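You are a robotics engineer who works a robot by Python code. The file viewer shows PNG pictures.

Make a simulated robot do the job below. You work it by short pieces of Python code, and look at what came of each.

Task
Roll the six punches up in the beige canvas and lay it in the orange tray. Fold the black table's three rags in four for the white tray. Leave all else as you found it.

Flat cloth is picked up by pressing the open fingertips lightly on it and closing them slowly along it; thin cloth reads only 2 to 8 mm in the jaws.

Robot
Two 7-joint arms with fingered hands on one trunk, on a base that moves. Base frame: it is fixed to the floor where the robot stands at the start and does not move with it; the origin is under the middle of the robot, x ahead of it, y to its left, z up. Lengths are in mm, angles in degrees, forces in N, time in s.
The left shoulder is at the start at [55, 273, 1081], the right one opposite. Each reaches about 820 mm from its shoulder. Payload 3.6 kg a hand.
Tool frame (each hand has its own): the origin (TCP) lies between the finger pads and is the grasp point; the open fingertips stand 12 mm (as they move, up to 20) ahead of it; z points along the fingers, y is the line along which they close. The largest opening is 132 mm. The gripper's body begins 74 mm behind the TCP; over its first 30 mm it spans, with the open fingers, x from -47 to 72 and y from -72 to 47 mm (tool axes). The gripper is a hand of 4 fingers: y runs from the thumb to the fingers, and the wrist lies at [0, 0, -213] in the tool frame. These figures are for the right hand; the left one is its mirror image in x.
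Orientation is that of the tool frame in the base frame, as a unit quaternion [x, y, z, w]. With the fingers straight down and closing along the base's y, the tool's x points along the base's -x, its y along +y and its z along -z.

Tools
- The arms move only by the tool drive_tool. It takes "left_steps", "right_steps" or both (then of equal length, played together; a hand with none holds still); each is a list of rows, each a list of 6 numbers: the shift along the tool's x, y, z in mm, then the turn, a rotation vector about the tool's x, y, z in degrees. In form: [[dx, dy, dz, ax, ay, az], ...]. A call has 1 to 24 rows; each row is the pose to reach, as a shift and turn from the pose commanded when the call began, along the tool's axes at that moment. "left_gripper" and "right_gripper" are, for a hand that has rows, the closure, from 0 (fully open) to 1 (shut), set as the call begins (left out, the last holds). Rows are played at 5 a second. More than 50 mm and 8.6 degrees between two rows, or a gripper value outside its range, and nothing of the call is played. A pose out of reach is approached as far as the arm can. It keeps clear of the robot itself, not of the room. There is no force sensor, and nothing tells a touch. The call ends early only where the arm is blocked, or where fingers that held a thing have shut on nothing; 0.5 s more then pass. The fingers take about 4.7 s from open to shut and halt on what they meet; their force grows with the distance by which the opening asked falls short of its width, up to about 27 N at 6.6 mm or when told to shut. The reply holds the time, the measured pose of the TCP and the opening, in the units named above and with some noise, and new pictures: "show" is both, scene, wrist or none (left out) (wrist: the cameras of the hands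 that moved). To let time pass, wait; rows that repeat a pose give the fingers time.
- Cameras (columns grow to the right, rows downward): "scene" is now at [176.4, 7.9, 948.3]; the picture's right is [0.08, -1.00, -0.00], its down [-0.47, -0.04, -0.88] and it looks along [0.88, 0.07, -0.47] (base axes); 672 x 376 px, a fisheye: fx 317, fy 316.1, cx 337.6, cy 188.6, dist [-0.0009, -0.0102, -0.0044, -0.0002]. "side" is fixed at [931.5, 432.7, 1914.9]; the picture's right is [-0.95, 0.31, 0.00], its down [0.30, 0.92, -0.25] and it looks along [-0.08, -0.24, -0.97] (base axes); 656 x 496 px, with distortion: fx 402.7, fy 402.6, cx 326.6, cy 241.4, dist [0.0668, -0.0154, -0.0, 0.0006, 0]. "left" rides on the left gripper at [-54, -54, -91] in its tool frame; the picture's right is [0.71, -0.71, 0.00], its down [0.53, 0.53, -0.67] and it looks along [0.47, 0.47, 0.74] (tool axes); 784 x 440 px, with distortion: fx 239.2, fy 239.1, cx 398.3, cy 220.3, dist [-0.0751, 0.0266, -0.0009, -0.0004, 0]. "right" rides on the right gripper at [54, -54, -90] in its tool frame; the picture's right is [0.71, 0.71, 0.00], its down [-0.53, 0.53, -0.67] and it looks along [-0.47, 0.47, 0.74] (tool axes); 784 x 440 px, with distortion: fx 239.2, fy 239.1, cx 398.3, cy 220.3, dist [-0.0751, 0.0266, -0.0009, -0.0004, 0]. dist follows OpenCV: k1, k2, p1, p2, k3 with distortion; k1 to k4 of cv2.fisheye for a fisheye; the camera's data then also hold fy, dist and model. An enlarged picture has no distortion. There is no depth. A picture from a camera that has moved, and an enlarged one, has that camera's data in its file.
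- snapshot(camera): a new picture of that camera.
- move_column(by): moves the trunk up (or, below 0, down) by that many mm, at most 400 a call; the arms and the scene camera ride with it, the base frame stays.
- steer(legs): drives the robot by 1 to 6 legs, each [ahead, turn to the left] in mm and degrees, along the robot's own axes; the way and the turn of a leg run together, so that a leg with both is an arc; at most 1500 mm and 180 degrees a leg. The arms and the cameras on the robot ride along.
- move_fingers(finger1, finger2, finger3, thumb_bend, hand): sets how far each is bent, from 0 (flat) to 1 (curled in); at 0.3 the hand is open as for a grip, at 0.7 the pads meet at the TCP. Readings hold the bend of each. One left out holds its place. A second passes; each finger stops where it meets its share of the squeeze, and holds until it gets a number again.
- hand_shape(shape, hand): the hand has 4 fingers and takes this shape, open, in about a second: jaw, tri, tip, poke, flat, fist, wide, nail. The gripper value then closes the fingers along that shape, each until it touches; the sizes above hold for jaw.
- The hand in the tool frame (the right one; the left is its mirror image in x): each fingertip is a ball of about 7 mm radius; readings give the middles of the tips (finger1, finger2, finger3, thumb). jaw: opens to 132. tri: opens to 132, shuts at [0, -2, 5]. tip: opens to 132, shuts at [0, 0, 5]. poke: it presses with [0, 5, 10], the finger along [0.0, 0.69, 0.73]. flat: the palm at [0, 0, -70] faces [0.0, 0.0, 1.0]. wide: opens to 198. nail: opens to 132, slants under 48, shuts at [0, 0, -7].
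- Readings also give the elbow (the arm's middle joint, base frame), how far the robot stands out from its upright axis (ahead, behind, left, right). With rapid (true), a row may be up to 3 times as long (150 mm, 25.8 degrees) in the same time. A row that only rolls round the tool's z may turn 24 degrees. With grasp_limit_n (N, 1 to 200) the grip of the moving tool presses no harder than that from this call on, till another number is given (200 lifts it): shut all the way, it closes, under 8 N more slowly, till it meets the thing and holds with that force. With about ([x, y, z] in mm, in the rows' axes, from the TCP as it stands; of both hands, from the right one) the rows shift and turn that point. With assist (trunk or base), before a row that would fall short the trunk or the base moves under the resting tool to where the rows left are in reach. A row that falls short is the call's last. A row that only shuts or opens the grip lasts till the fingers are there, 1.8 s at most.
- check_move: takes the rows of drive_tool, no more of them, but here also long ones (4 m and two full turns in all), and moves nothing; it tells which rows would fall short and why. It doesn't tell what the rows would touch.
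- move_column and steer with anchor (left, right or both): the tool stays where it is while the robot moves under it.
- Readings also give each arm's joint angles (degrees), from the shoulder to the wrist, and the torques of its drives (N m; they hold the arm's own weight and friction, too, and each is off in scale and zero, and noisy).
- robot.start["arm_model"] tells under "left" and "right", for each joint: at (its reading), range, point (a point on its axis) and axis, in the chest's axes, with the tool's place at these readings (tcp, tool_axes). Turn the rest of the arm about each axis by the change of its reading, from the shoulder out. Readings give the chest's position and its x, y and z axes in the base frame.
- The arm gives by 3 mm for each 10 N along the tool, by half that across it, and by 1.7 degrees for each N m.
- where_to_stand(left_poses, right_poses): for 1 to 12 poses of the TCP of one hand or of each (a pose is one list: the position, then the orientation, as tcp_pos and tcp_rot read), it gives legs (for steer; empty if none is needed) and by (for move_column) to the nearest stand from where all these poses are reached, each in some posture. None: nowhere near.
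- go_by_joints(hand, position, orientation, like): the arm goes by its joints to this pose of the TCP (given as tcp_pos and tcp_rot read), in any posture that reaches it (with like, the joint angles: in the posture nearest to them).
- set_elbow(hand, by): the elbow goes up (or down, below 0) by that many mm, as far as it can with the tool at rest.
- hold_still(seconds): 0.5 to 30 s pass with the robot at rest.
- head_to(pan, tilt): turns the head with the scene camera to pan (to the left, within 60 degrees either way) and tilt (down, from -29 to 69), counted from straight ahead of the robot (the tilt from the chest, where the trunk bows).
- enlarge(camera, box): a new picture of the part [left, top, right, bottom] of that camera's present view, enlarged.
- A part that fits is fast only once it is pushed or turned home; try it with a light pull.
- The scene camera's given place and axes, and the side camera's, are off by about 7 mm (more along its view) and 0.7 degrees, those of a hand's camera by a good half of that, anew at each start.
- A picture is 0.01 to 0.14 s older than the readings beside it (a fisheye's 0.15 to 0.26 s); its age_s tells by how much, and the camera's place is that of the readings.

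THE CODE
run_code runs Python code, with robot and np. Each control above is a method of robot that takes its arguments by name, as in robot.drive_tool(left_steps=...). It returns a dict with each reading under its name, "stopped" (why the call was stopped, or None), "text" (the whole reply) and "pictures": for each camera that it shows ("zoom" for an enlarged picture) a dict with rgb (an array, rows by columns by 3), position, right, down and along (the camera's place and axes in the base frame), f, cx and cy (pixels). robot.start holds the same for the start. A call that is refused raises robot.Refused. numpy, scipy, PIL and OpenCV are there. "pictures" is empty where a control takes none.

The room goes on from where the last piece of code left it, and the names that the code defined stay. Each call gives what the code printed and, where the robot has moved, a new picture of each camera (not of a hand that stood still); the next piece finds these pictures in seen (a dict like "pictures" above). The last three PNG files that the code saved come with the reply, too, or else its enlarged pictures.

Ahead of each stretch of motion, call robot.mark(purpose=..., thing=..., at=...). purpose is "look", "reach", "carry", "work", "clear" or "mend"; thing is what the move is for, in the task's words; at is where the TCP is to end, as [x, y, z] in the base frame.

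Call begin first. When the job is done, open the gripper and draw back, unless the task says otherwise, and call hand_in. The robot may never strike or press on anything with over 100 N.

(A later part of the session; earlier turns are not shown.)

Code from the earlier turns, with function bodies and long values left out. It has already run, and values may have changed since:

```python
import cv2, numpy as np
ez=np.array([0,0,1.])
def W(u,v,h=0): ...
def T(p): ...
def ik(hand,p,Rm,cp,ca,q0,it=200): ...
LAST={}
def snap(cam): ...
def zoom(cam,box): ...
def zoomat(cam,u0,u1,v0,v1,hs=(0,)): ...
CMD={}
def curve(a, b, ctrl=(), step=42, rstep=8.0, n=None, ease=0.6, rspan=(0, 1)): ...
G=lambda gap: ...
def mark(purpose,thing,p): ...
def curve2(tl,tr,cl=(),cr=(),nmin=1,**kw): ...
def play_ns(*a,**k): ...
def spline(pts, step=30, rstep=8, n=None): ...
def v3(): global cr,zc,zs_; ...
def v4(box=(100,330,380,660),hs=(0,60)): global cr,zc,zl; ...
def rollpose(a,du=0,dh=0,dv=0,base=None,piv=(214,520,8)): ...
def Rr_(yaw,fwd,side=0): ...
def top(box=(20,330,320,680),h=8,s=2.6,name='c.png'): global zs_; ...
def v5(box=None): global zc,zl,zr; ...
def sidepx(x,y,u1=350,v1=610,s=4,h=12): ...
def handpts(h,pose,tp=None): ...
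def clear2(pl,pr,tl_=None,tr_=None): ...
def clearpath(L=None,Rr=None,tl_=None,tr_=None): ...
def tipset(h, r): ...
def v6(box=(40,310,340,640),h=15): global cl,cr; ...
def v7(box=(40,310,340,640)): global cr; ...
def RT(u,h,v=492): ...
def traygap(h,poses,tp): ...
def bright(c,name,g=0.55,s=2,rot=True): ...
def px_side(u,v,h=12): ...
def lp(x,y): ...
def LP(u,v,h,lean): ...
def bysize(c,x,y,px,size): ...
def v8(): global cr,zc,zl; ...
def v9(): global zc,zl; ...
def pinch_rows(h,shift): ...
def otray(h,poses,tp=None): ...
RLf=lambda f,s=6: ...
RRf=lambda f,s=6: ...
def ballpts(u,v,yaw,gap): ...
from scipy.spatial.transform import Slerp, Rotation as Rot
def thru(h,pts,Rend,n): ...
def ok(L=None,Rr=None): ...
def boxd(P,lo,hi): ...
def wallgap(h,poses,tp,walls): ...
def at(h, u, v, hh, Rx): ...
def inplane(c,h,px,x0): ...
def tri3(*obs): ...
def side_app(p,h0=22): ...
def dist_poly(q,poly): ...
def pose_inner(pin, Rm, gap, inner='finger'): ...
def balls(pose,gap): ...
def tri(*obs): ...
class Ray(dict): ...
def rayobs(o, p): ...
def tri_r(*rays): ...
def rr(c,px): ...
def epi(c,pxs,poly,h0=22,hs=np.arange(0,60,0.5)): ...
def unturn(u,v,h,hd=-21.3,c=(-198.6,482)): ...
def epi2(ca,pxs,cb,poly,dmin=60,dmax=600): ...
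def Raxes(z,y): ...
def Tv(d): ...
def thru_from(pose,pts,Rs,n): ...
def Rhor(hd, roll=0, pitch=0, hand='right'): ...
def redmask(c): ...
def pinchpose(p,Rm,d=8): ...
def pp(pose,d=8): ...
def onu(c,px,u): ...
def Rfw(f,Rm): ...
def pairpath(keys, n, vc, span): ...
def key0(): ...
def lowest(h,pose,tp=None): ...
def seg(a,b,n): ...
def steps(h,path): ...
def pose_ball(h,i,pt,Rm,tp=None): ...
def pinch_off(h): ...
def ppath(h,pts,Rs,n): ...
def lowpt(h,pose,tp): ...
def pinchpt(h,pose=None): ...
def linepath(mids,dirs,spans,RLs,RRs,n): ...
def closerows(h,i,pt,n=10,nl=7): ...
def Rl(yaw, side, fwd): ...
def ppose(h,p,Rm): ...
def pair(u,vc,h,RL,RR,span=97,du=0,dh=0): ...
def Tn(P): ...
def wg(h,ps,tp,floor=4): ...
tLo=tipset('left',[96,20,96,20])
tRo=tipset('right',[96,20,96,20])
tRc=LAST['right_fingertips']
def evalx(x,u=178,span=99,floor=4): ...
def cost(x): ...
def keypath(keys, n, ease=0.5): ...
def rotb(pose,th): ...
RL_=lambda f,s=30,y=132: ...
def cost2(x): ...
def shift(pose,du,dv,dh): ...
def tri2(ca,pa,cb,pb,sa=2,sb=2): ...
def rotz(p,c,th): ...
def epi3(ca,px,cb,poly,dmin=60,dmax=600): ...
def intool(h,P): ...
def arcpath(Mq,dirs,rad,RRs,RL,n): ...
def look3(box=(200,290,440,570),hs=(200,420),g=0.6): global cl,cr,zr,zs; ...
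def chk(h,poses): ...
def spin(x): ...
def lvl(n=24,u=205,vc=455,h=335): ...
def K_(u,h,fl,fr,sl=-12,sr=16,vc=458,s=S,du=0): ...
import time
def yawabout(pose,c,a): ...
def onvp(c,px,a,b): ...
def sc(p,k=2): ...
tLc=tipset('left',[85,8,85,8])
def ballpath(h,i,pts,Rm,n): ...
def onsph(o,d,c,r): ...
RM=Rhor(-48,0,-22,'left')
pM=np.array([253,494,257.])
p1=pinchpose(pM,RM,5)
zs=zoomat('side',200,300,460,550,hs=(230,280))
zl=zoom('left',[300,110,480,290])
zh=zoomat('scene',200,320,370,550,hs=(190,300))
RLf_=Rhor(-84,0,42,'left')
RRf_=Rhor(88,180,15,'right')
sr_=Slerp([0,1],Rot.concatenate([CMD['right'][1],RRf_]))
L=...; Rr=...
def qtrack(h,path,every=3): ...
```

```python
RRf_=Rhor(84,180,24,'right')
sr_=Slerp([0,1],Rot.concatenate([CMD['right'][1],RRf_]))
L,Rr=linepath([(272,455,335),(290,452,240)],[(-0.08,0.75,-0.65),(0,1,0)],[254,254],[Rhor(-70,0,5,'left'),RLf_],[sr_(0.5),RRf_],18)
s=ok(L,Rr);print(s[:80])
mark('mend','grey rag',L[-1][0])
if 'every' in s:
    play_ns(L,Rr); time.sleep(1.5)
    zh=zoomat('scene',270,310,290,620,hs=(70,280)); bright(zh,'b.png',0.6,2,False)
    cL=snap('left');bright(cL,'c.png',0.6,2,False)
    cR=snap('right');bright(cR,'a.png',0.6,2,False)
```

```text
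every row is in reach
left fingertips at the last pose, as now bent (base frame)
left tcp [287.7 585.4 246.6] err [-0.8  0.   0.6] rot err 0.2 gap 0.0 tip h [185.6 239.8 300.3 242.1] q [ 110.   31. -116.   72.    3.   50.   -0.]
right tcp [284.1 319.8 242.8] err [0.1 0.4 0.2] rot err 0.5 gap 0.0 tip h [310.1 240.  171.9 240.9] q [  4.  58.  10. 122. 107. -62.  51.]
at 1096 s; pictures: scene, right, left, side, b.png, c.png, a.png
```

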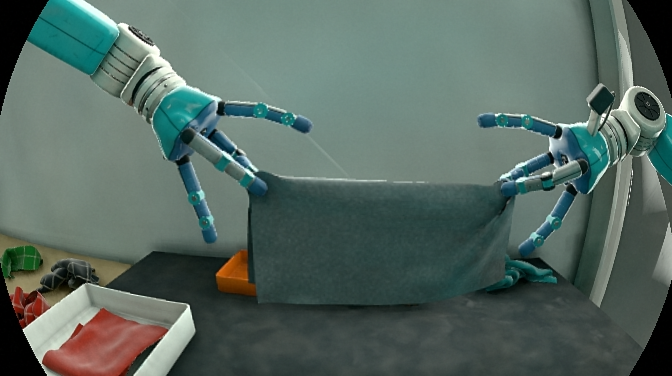

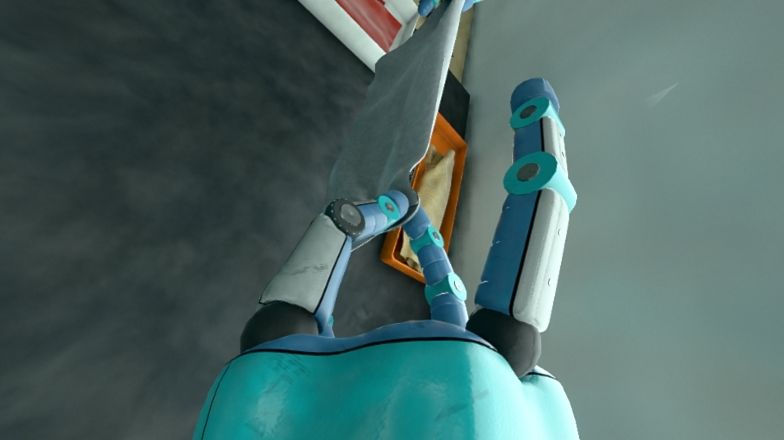

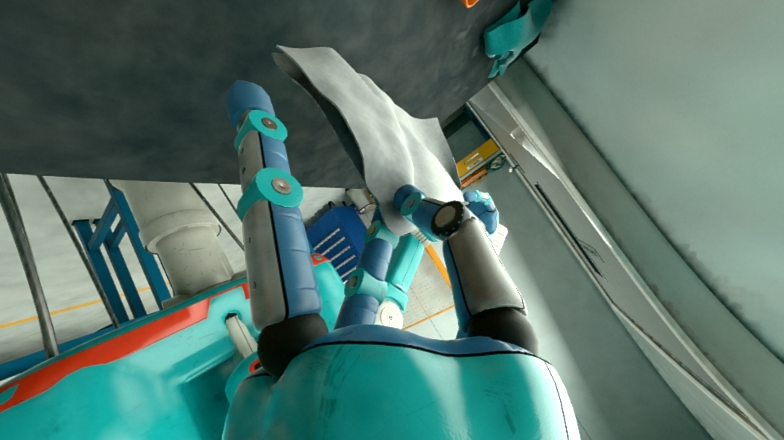

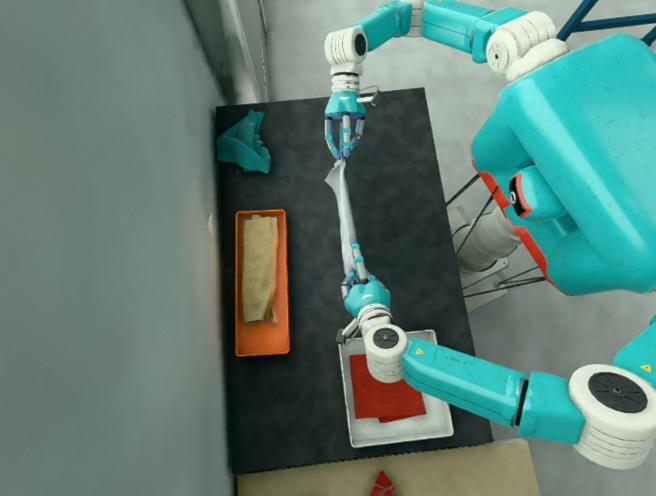

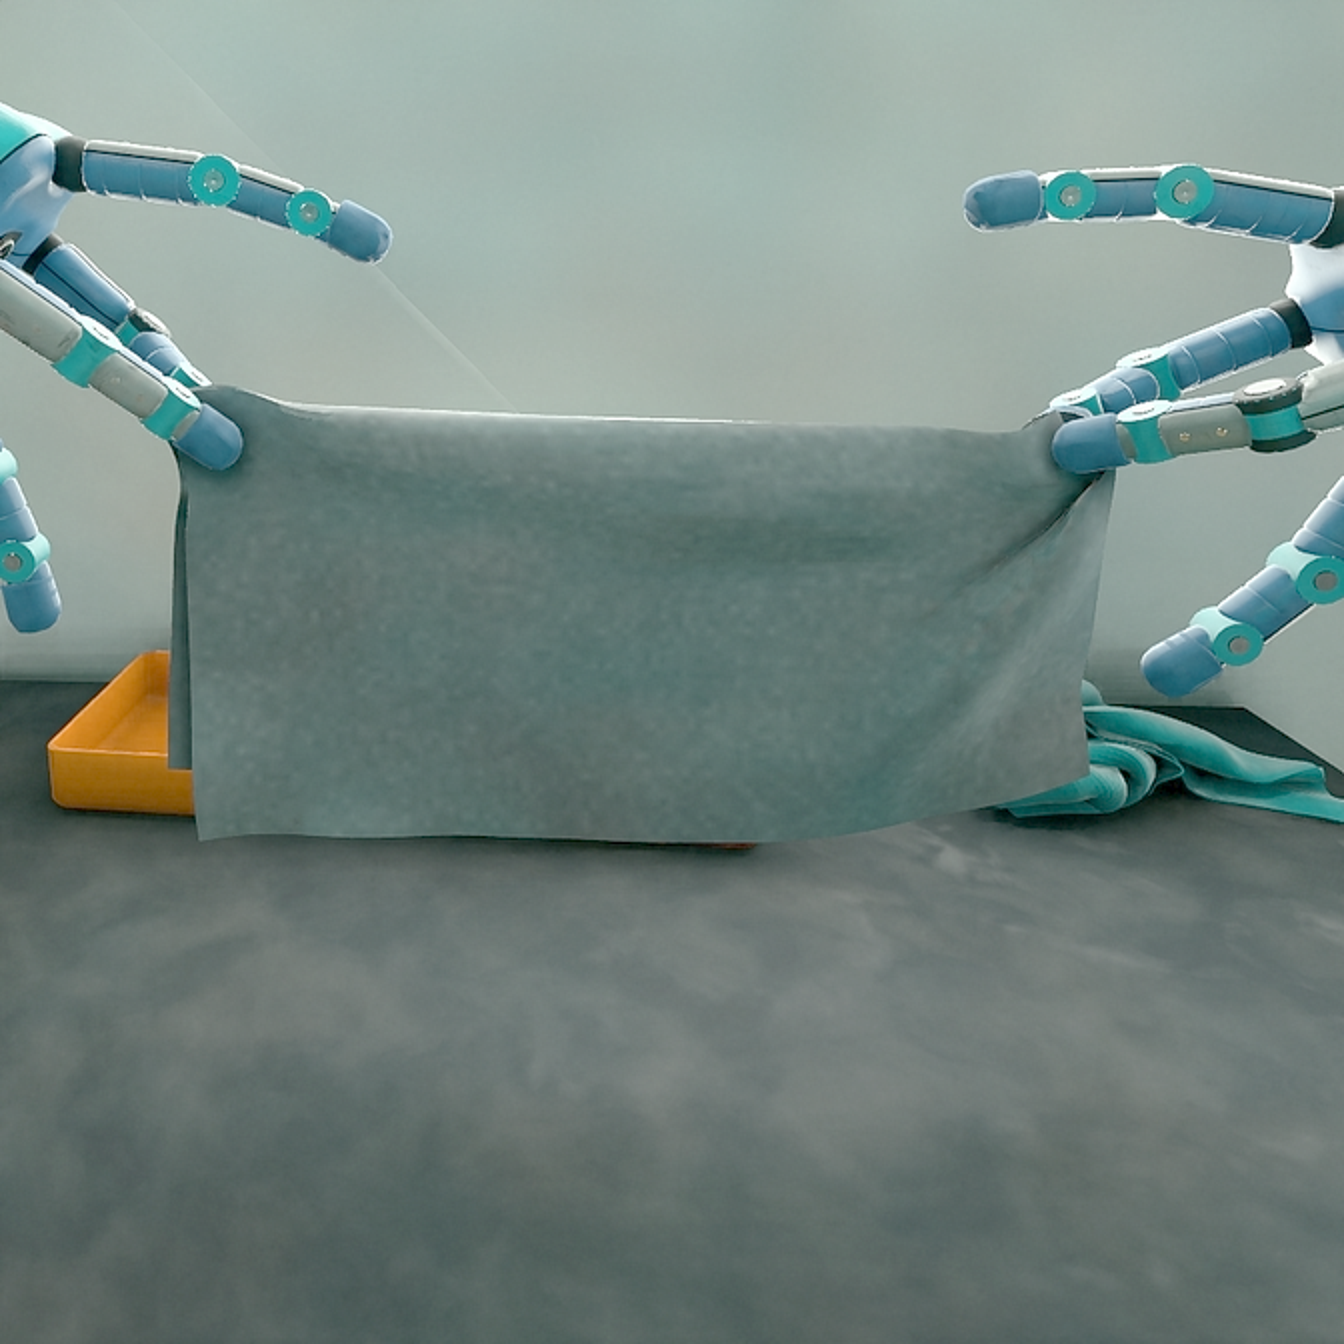

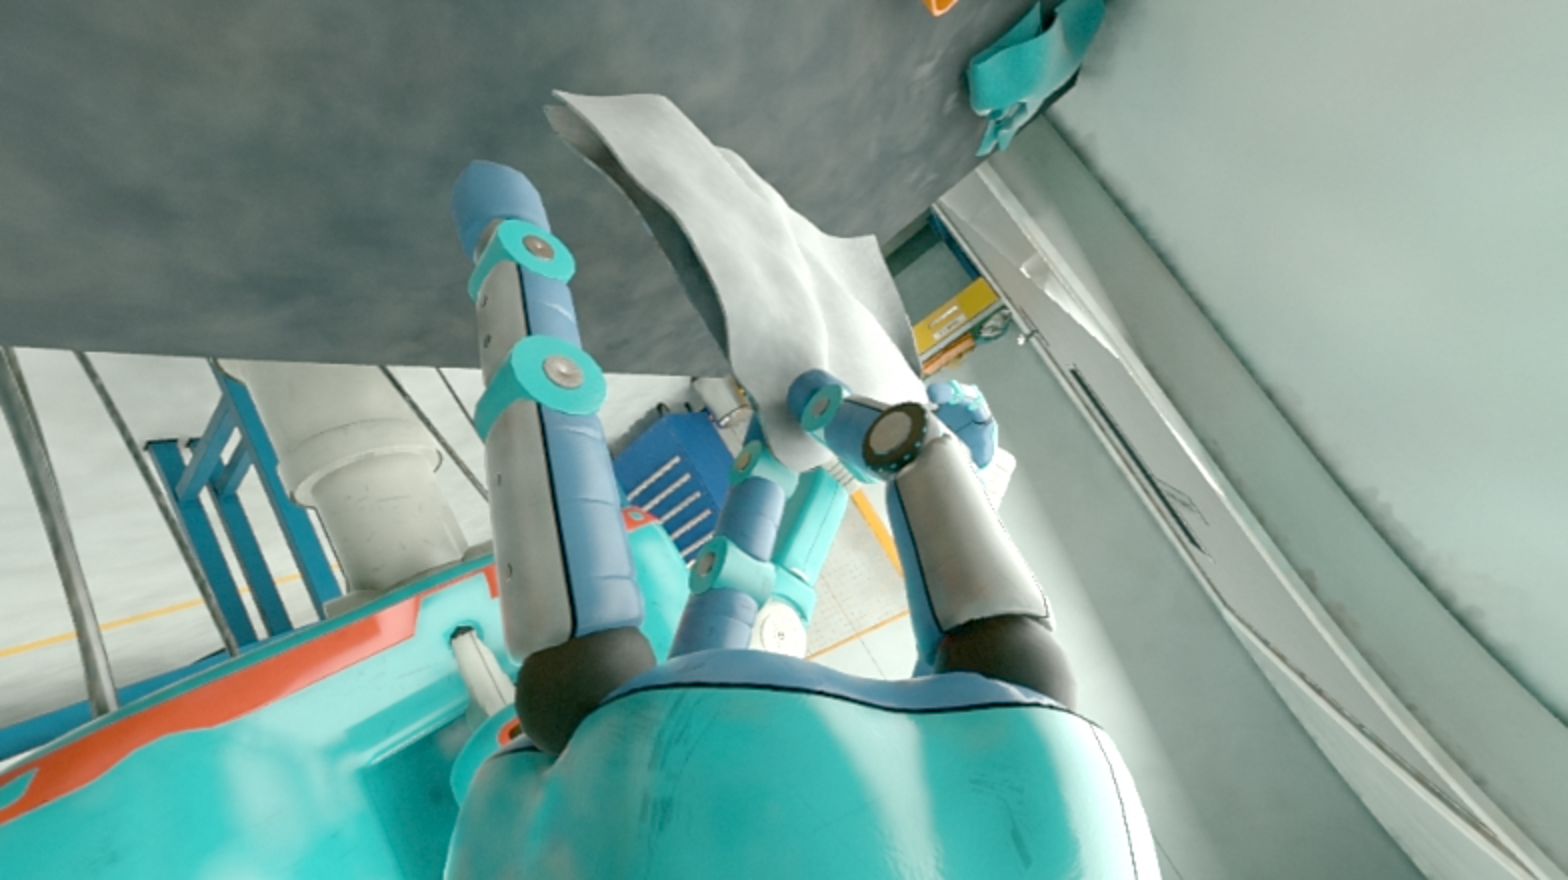

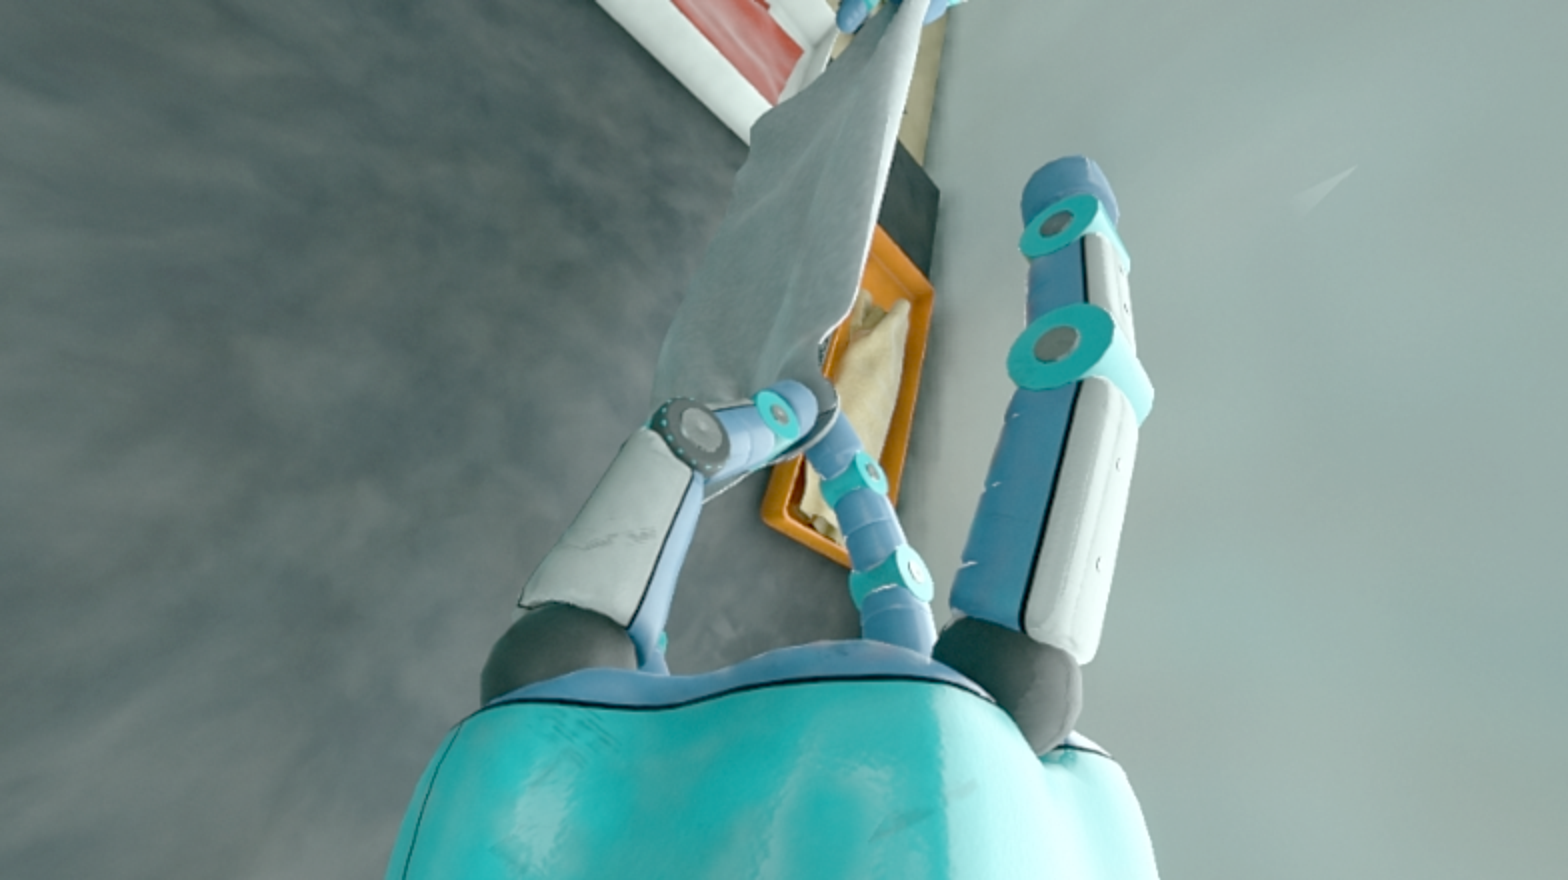

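```python
print(np.round(tLc,0).tolist(),np.round(tRc,0).tolist(),np.round(tLo,0).tolist(),np.round(tRo,0).tolist())
cp=np.array(LAST['chest position']);ca=LAST['chest axes']
def ikbest(h,ps,q0s):
    r=[ik(h,ps[0],ps[1],cp,ca,np.array(q0,float)) for q0 in q0s]; r.sort(key=lambda x:x[1]); return r[0][0].round(0),round(r[0][1],1)
for yl in (-45,-55,225,235):
  for yr in (90,-90):
    for u,h in ((258,68),):
        x=(yl,yr,20,28,10,5,826,h); a,b=pair(u,826,h,Rl(yl,-20,10),Rl(yr,28,5),105)
        print(yl,yr,np.round(evalx(x,u,105,25),0),ikbest('left',a,[[100,41,-134,71,-31,38,-140 if yl<0 else 130]]),ikbest('right',b,[[85,0,-95,30,100,-50,-80 if yr>0 else 100]]))
```

```text
[[-85.0, 0.0, -1.0], [0.0, 8.0, 5.0], [85.0, 0.0, -1.0], [0.0, -8.0, 5.0]] [[83.0, -0.0, 0.0], [-0.0, 6.0, 10.0], [-74.0, -0.0, 4.0], [0.0, -6.0, 8.0]] [[-96.0, 0.0, -9.0], [0.0, 20.0, 6.0], [96.0, 0.0, -9.0], [0.0, -20.0, 6.0]] [[96.0, 0.0, -9.0], [0.0, 20.0, 6.0], [-96.0, 0.0, -9.0], [0.0, -20.0, 6.0]]
-45 90 [17. -7. -2.] (array([  93.,   45., -124.,   64.,  -26.,   47., -153.]), np.float64(0.1)) (array([ 89.,   2., -93.,  48.,  97., -43., -98.]), np.float64(0.3))
-45 -90 [15. -7. -2.] (array([  93.,   45., -124.,   64.,  -26.,   47., -153.]), np.float64(0.1)) (array([ 89.,   2., -94.,  51.,  96., -42.,  86.]), np.float64(0.1))
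-55 90 [ 9. -8. -2.] (array([  92.,   46., -122.,   64.,  -29.,   48., -162.]), np.float64(0.0)) (array([ 89.,   2., -93.,  48.,  97., -43., -98.]), np.float64(0.3))
-55 -90 [19. -8. -2.] (array([  92.,   46., -122.,   64.,  -29.,   48., -162.]), np.float64(0.0)) (array([ 89.,   2., -94.,  51.,  96., -42.,  86.]), np.float64(0.1))
225 90 [ 8. 10. -2.] (array([  93.,   45., -124.,   65.,  -26.,   47.,  117.]), np.float64(0.1)) (array([ 89.,   2., -93.,  48.,  97., -43., -98.]), np.float64(0.3))
225 -90 [18. 10. -2.] (array([  93.,   45., -124.,   65.,  -26.,   47.,  117.]), np.float64(0.1)) (array([ 89.,   2., -94.,  51.,  96., -42.,  86.]), np.float64(0.1))
235 90 [15.  4. -2.] (array([  94.,   45., -126.,   65.,  -24.,   47.,  126.]), np.float64(0.2)) (array([ 89.,   2., -93.,  48.,  97., -43., -98.]), np.float64(0.3))
235 -90 [17.  4. -2.] (array([  94.,   45., -126.,   65.,  -24.,   47.,  126.]), np.float64(0.2)) (array([ 89.,   2., -94.,  51.,  96., -42.,  86.]), np.float64(0.1))
at 1096 s; pictures: none, as the robot has not moved
```

```python
RLa=Rhor(-84,0,72,'left'); RRa=Rhor(80,180,5,'right')
a=np.radians(48)
L,Rr=linepath([(275,455,275)],[(0,np.cos(a),np.sin(a))],[250],[RLa],[RRa],10)
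print(pinchpt('left',L[-1]),pinchpt('right',Rr[-1]),steps('left',L),steps('right',Rr))
pb=(Rr[-1][0]-RRa.apply([0,0,1])*70-10*ez,RRa)
R2=[Rr[-1]]*4+curve(Rr[-1],pb,step=18)
s=ok(L,Rr+R2);print(s[:80])
if 'every' in s:
    play_ns(L,Rr)
    mark('clear','grey rag',pb[0])
    play_ns(None,R2,gr=G(44)); time.sleep(2.0)
    zh=zoomat('scene',240,310,400,620,hs=(50,390)); bright(zh,'b.png',0.6,2,False)
    cL=snap('left');bright(cL,'c.png',0.6,2,False)
    cR=snap('right');bright(cR,'a.png',0.6,2,False)
```

```text
[275.  538.6 367.9] [275.  371.4 182.1] (np.float64(17.6), np.float64(3.6)) (np.float64(10.5), np.float64(2.3))
every row is in reach
left fingertips at the last pose, as now bent (base frame)
left tcp [273.7 541.1 375.8] err [-0.2 -0.1 -0.1] rot err 0.3 gap 0.0 tip h [348.1 366.2 395.6 369.3] q [ 136.   16. -125.   55.   -6.   73.   26.]
right tcp [268.4 366.1 183. ] err [ 0.1 -0.6  0.4] rot err 0.5 gap 0.0 tip h [258.2 182.4 107.1 182.6] q [ -5.  37.   4. 120. 105. -52.  32.]
right tcp [256.4 297.5 179.8] err [ 0.2 -0.6  1.1] rot err 0.6 gap 45.6 tip h [273.1 180.   84.7 179.4] q [-13.  38.  14. 118. 115. -59.  24.]
at 1107 s; pictures: scene, right, left, side, b.png, c.png, a.png
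```

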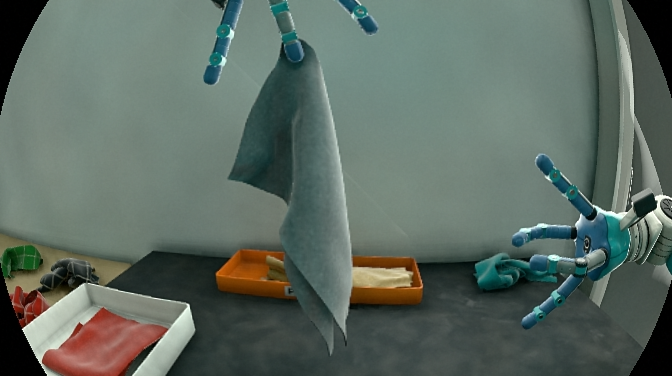

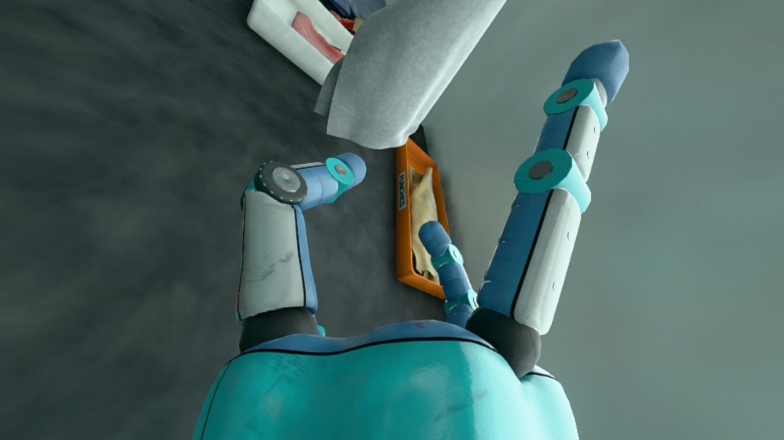

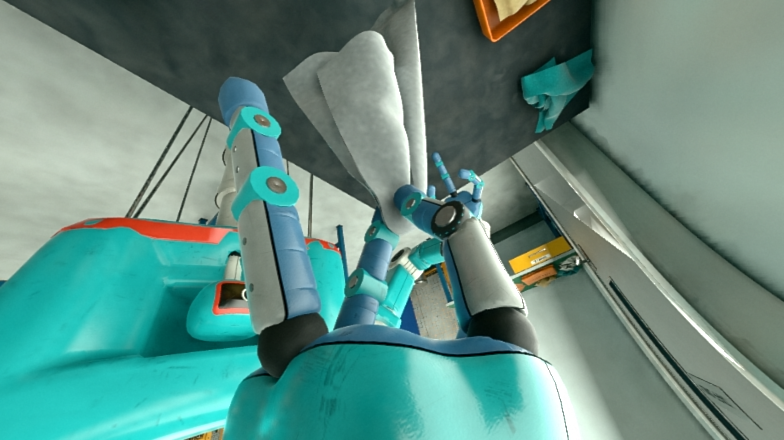

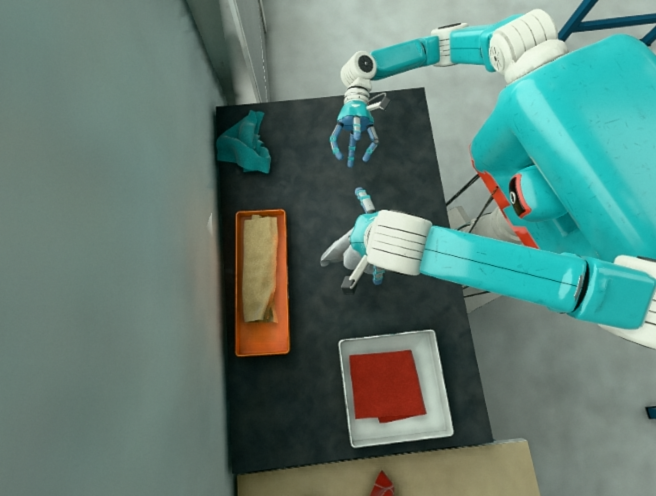

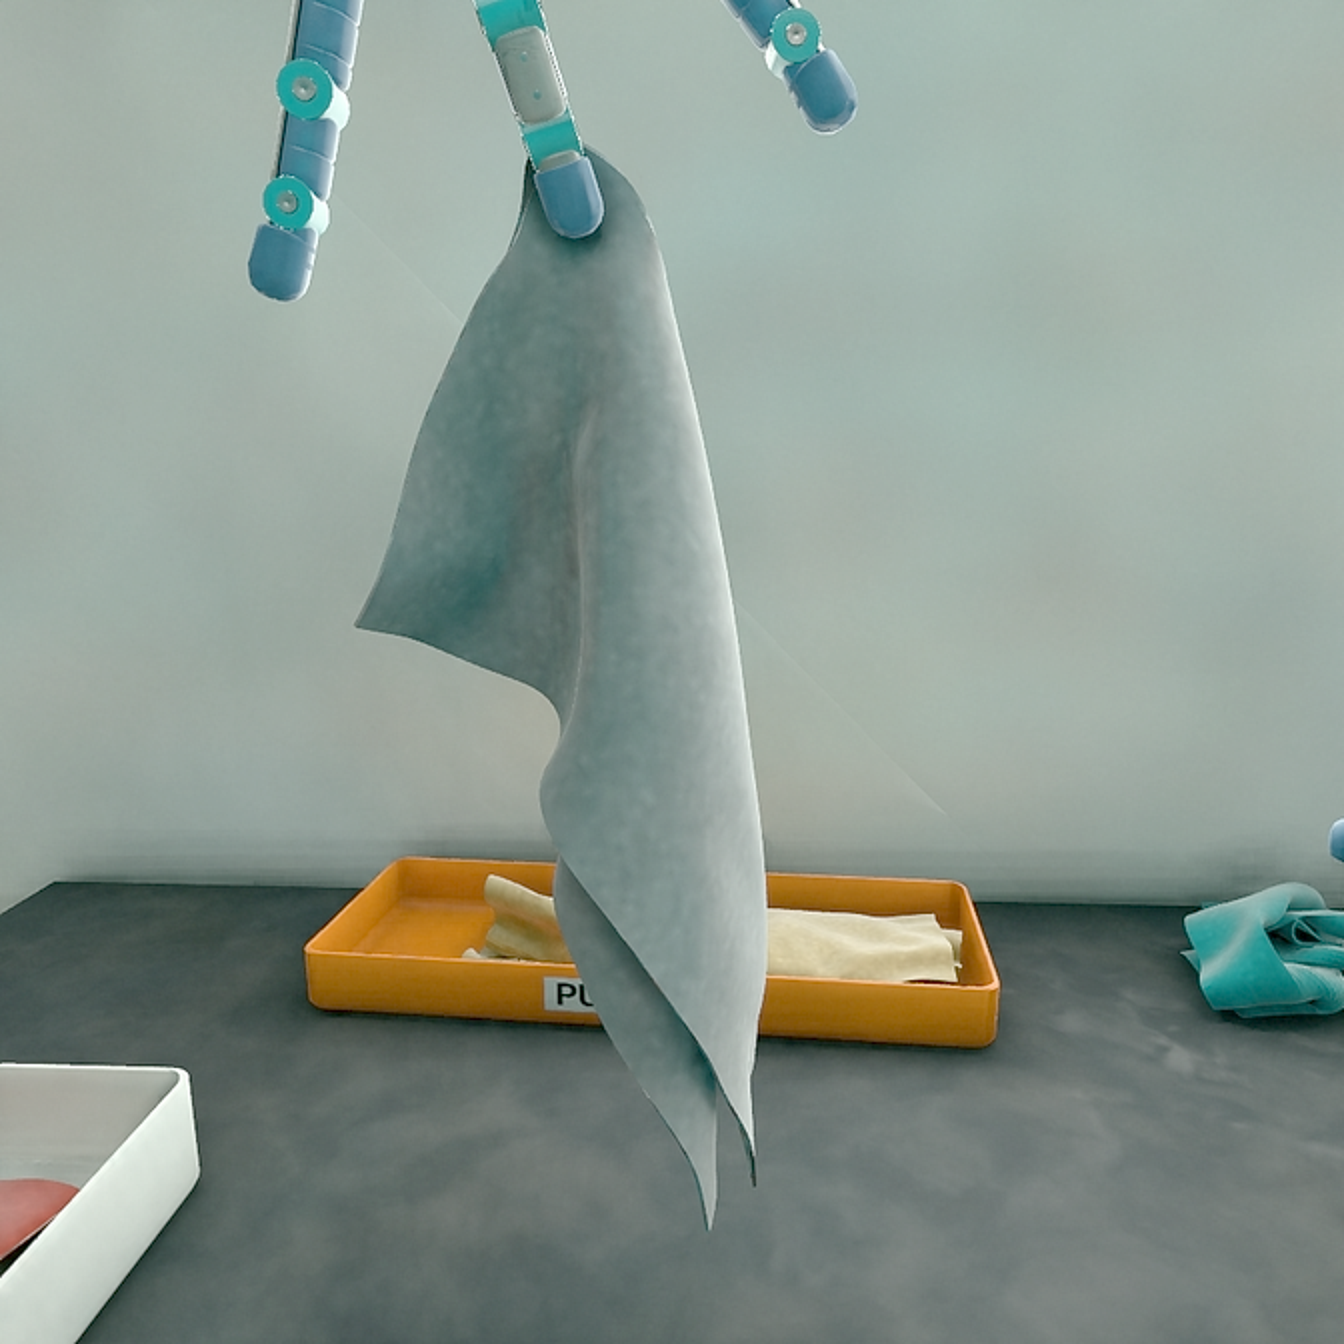

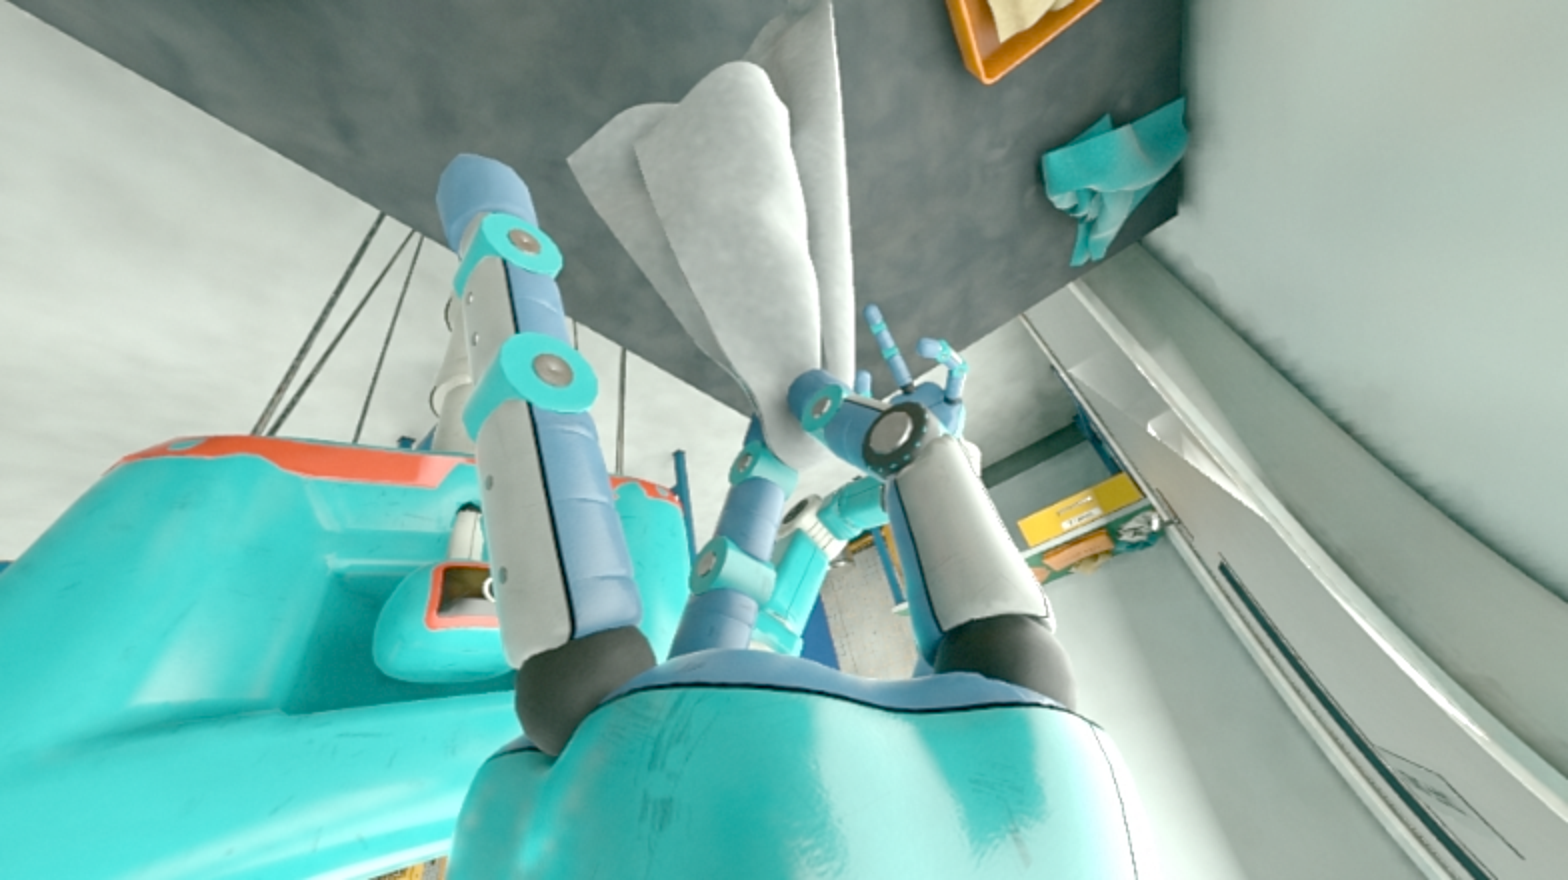

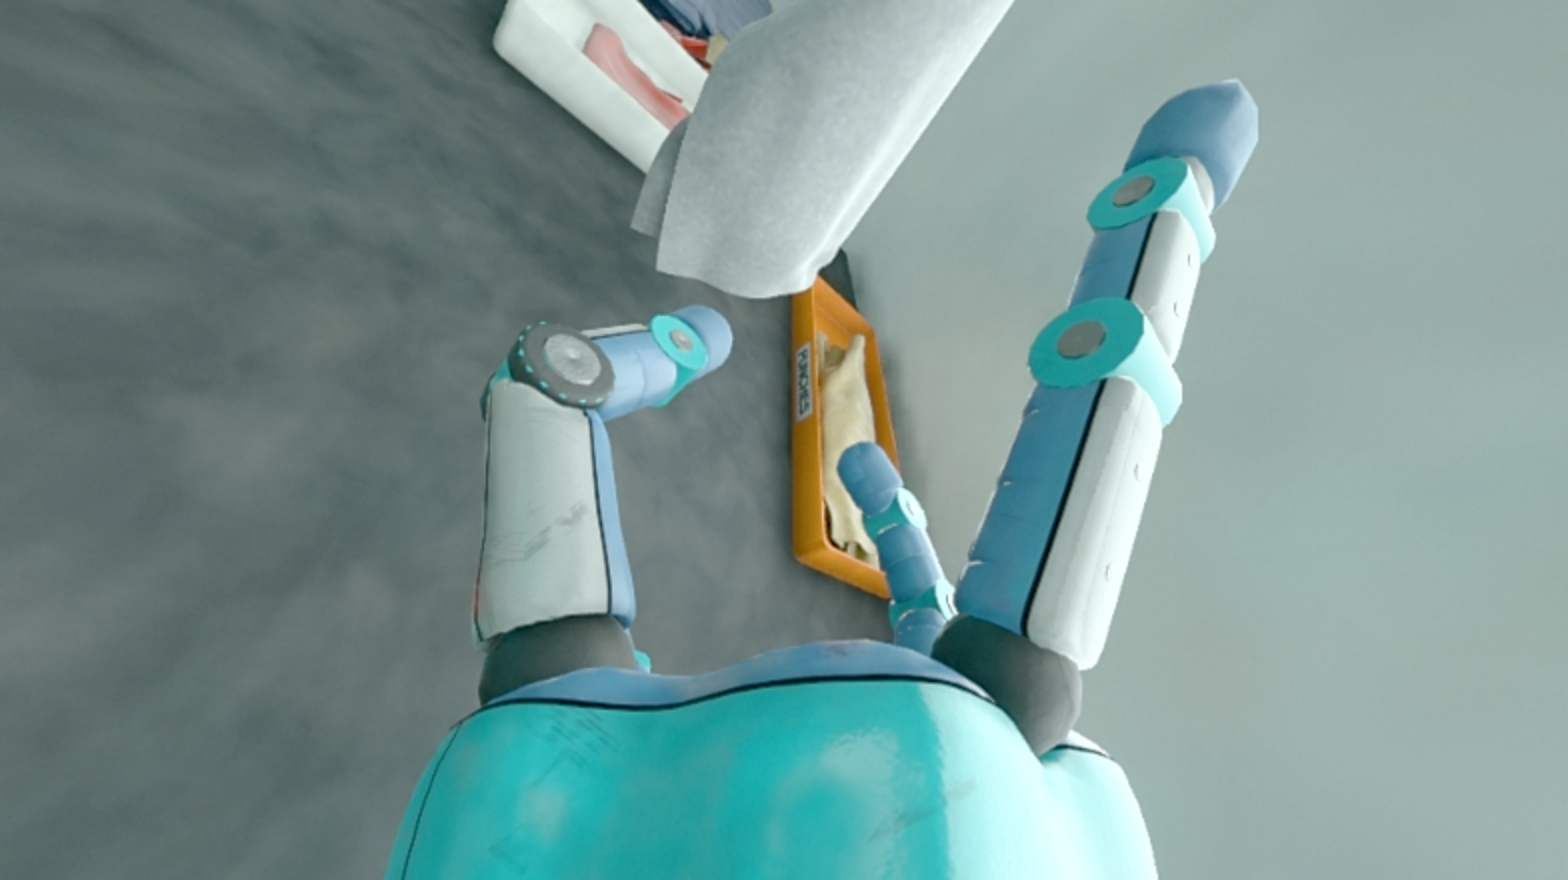

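```python
RLb=Rot.from_rotvec(np.radians(88)*ez)*CMD['left'][1]
pl=ppose('left',(285,540,385),RLb)
pr=(W(200,400,235),Rhor(62,180,-6,'right'))
L,Rr=curve2(pl,pr,step=12,rstep=5.5)
s=ok(L,Rr);print(len(L),s[:200],clearpath(L,Rr))
mark('reach','grey rag',W(250,490,255))
if 'every' in s:
    play_ns(L,Rr); time.sleep(2.0)
    zh=zoomat('scene',220,310,430,580,hs=(200,400)); bright(zh,'b.png',0.6,2,False)
    cL=snap('left');bright(cL,'c.png',0.6,2,False)
    cR=snap('right');bright(cR,'a.png',0.6,2,False)
```

```text
18 every row is in reach
left fingertips at the last pose, as now bent (base frame): [[729.0, 288.0, 1213.0], [809.0, 271.0, 1230.0], [879.0, 267.0, 1259.0], [810.0, 284.0, 1233.0]]
right fingertips at t [193, 191, 189, 189, 189, 191, 192, 190, 182, 174, 168, 162, 157, 153, 150, 148, 147, 139]
left tcp [282.1 538.4 393.2] err [-0.3 -0.6  0.2] rot err 0.3 gap 0.0 tip h [366.2 383.6 412.6 386.7] q [ 147.   12. -127.   64.  -22.   63.  125.]
right tcp [200.7 399.5 233.7] err [ 0.7 -0.5 -1.3] rot err 0.4 gap 45.6 tip h [325.5 234.9 136.8 234.3] q [-19.  14.   0. 144.  72. -42.  46.]
at 1112 s; pictures: scene, right, left, side, b.png, c.png, a.png
```

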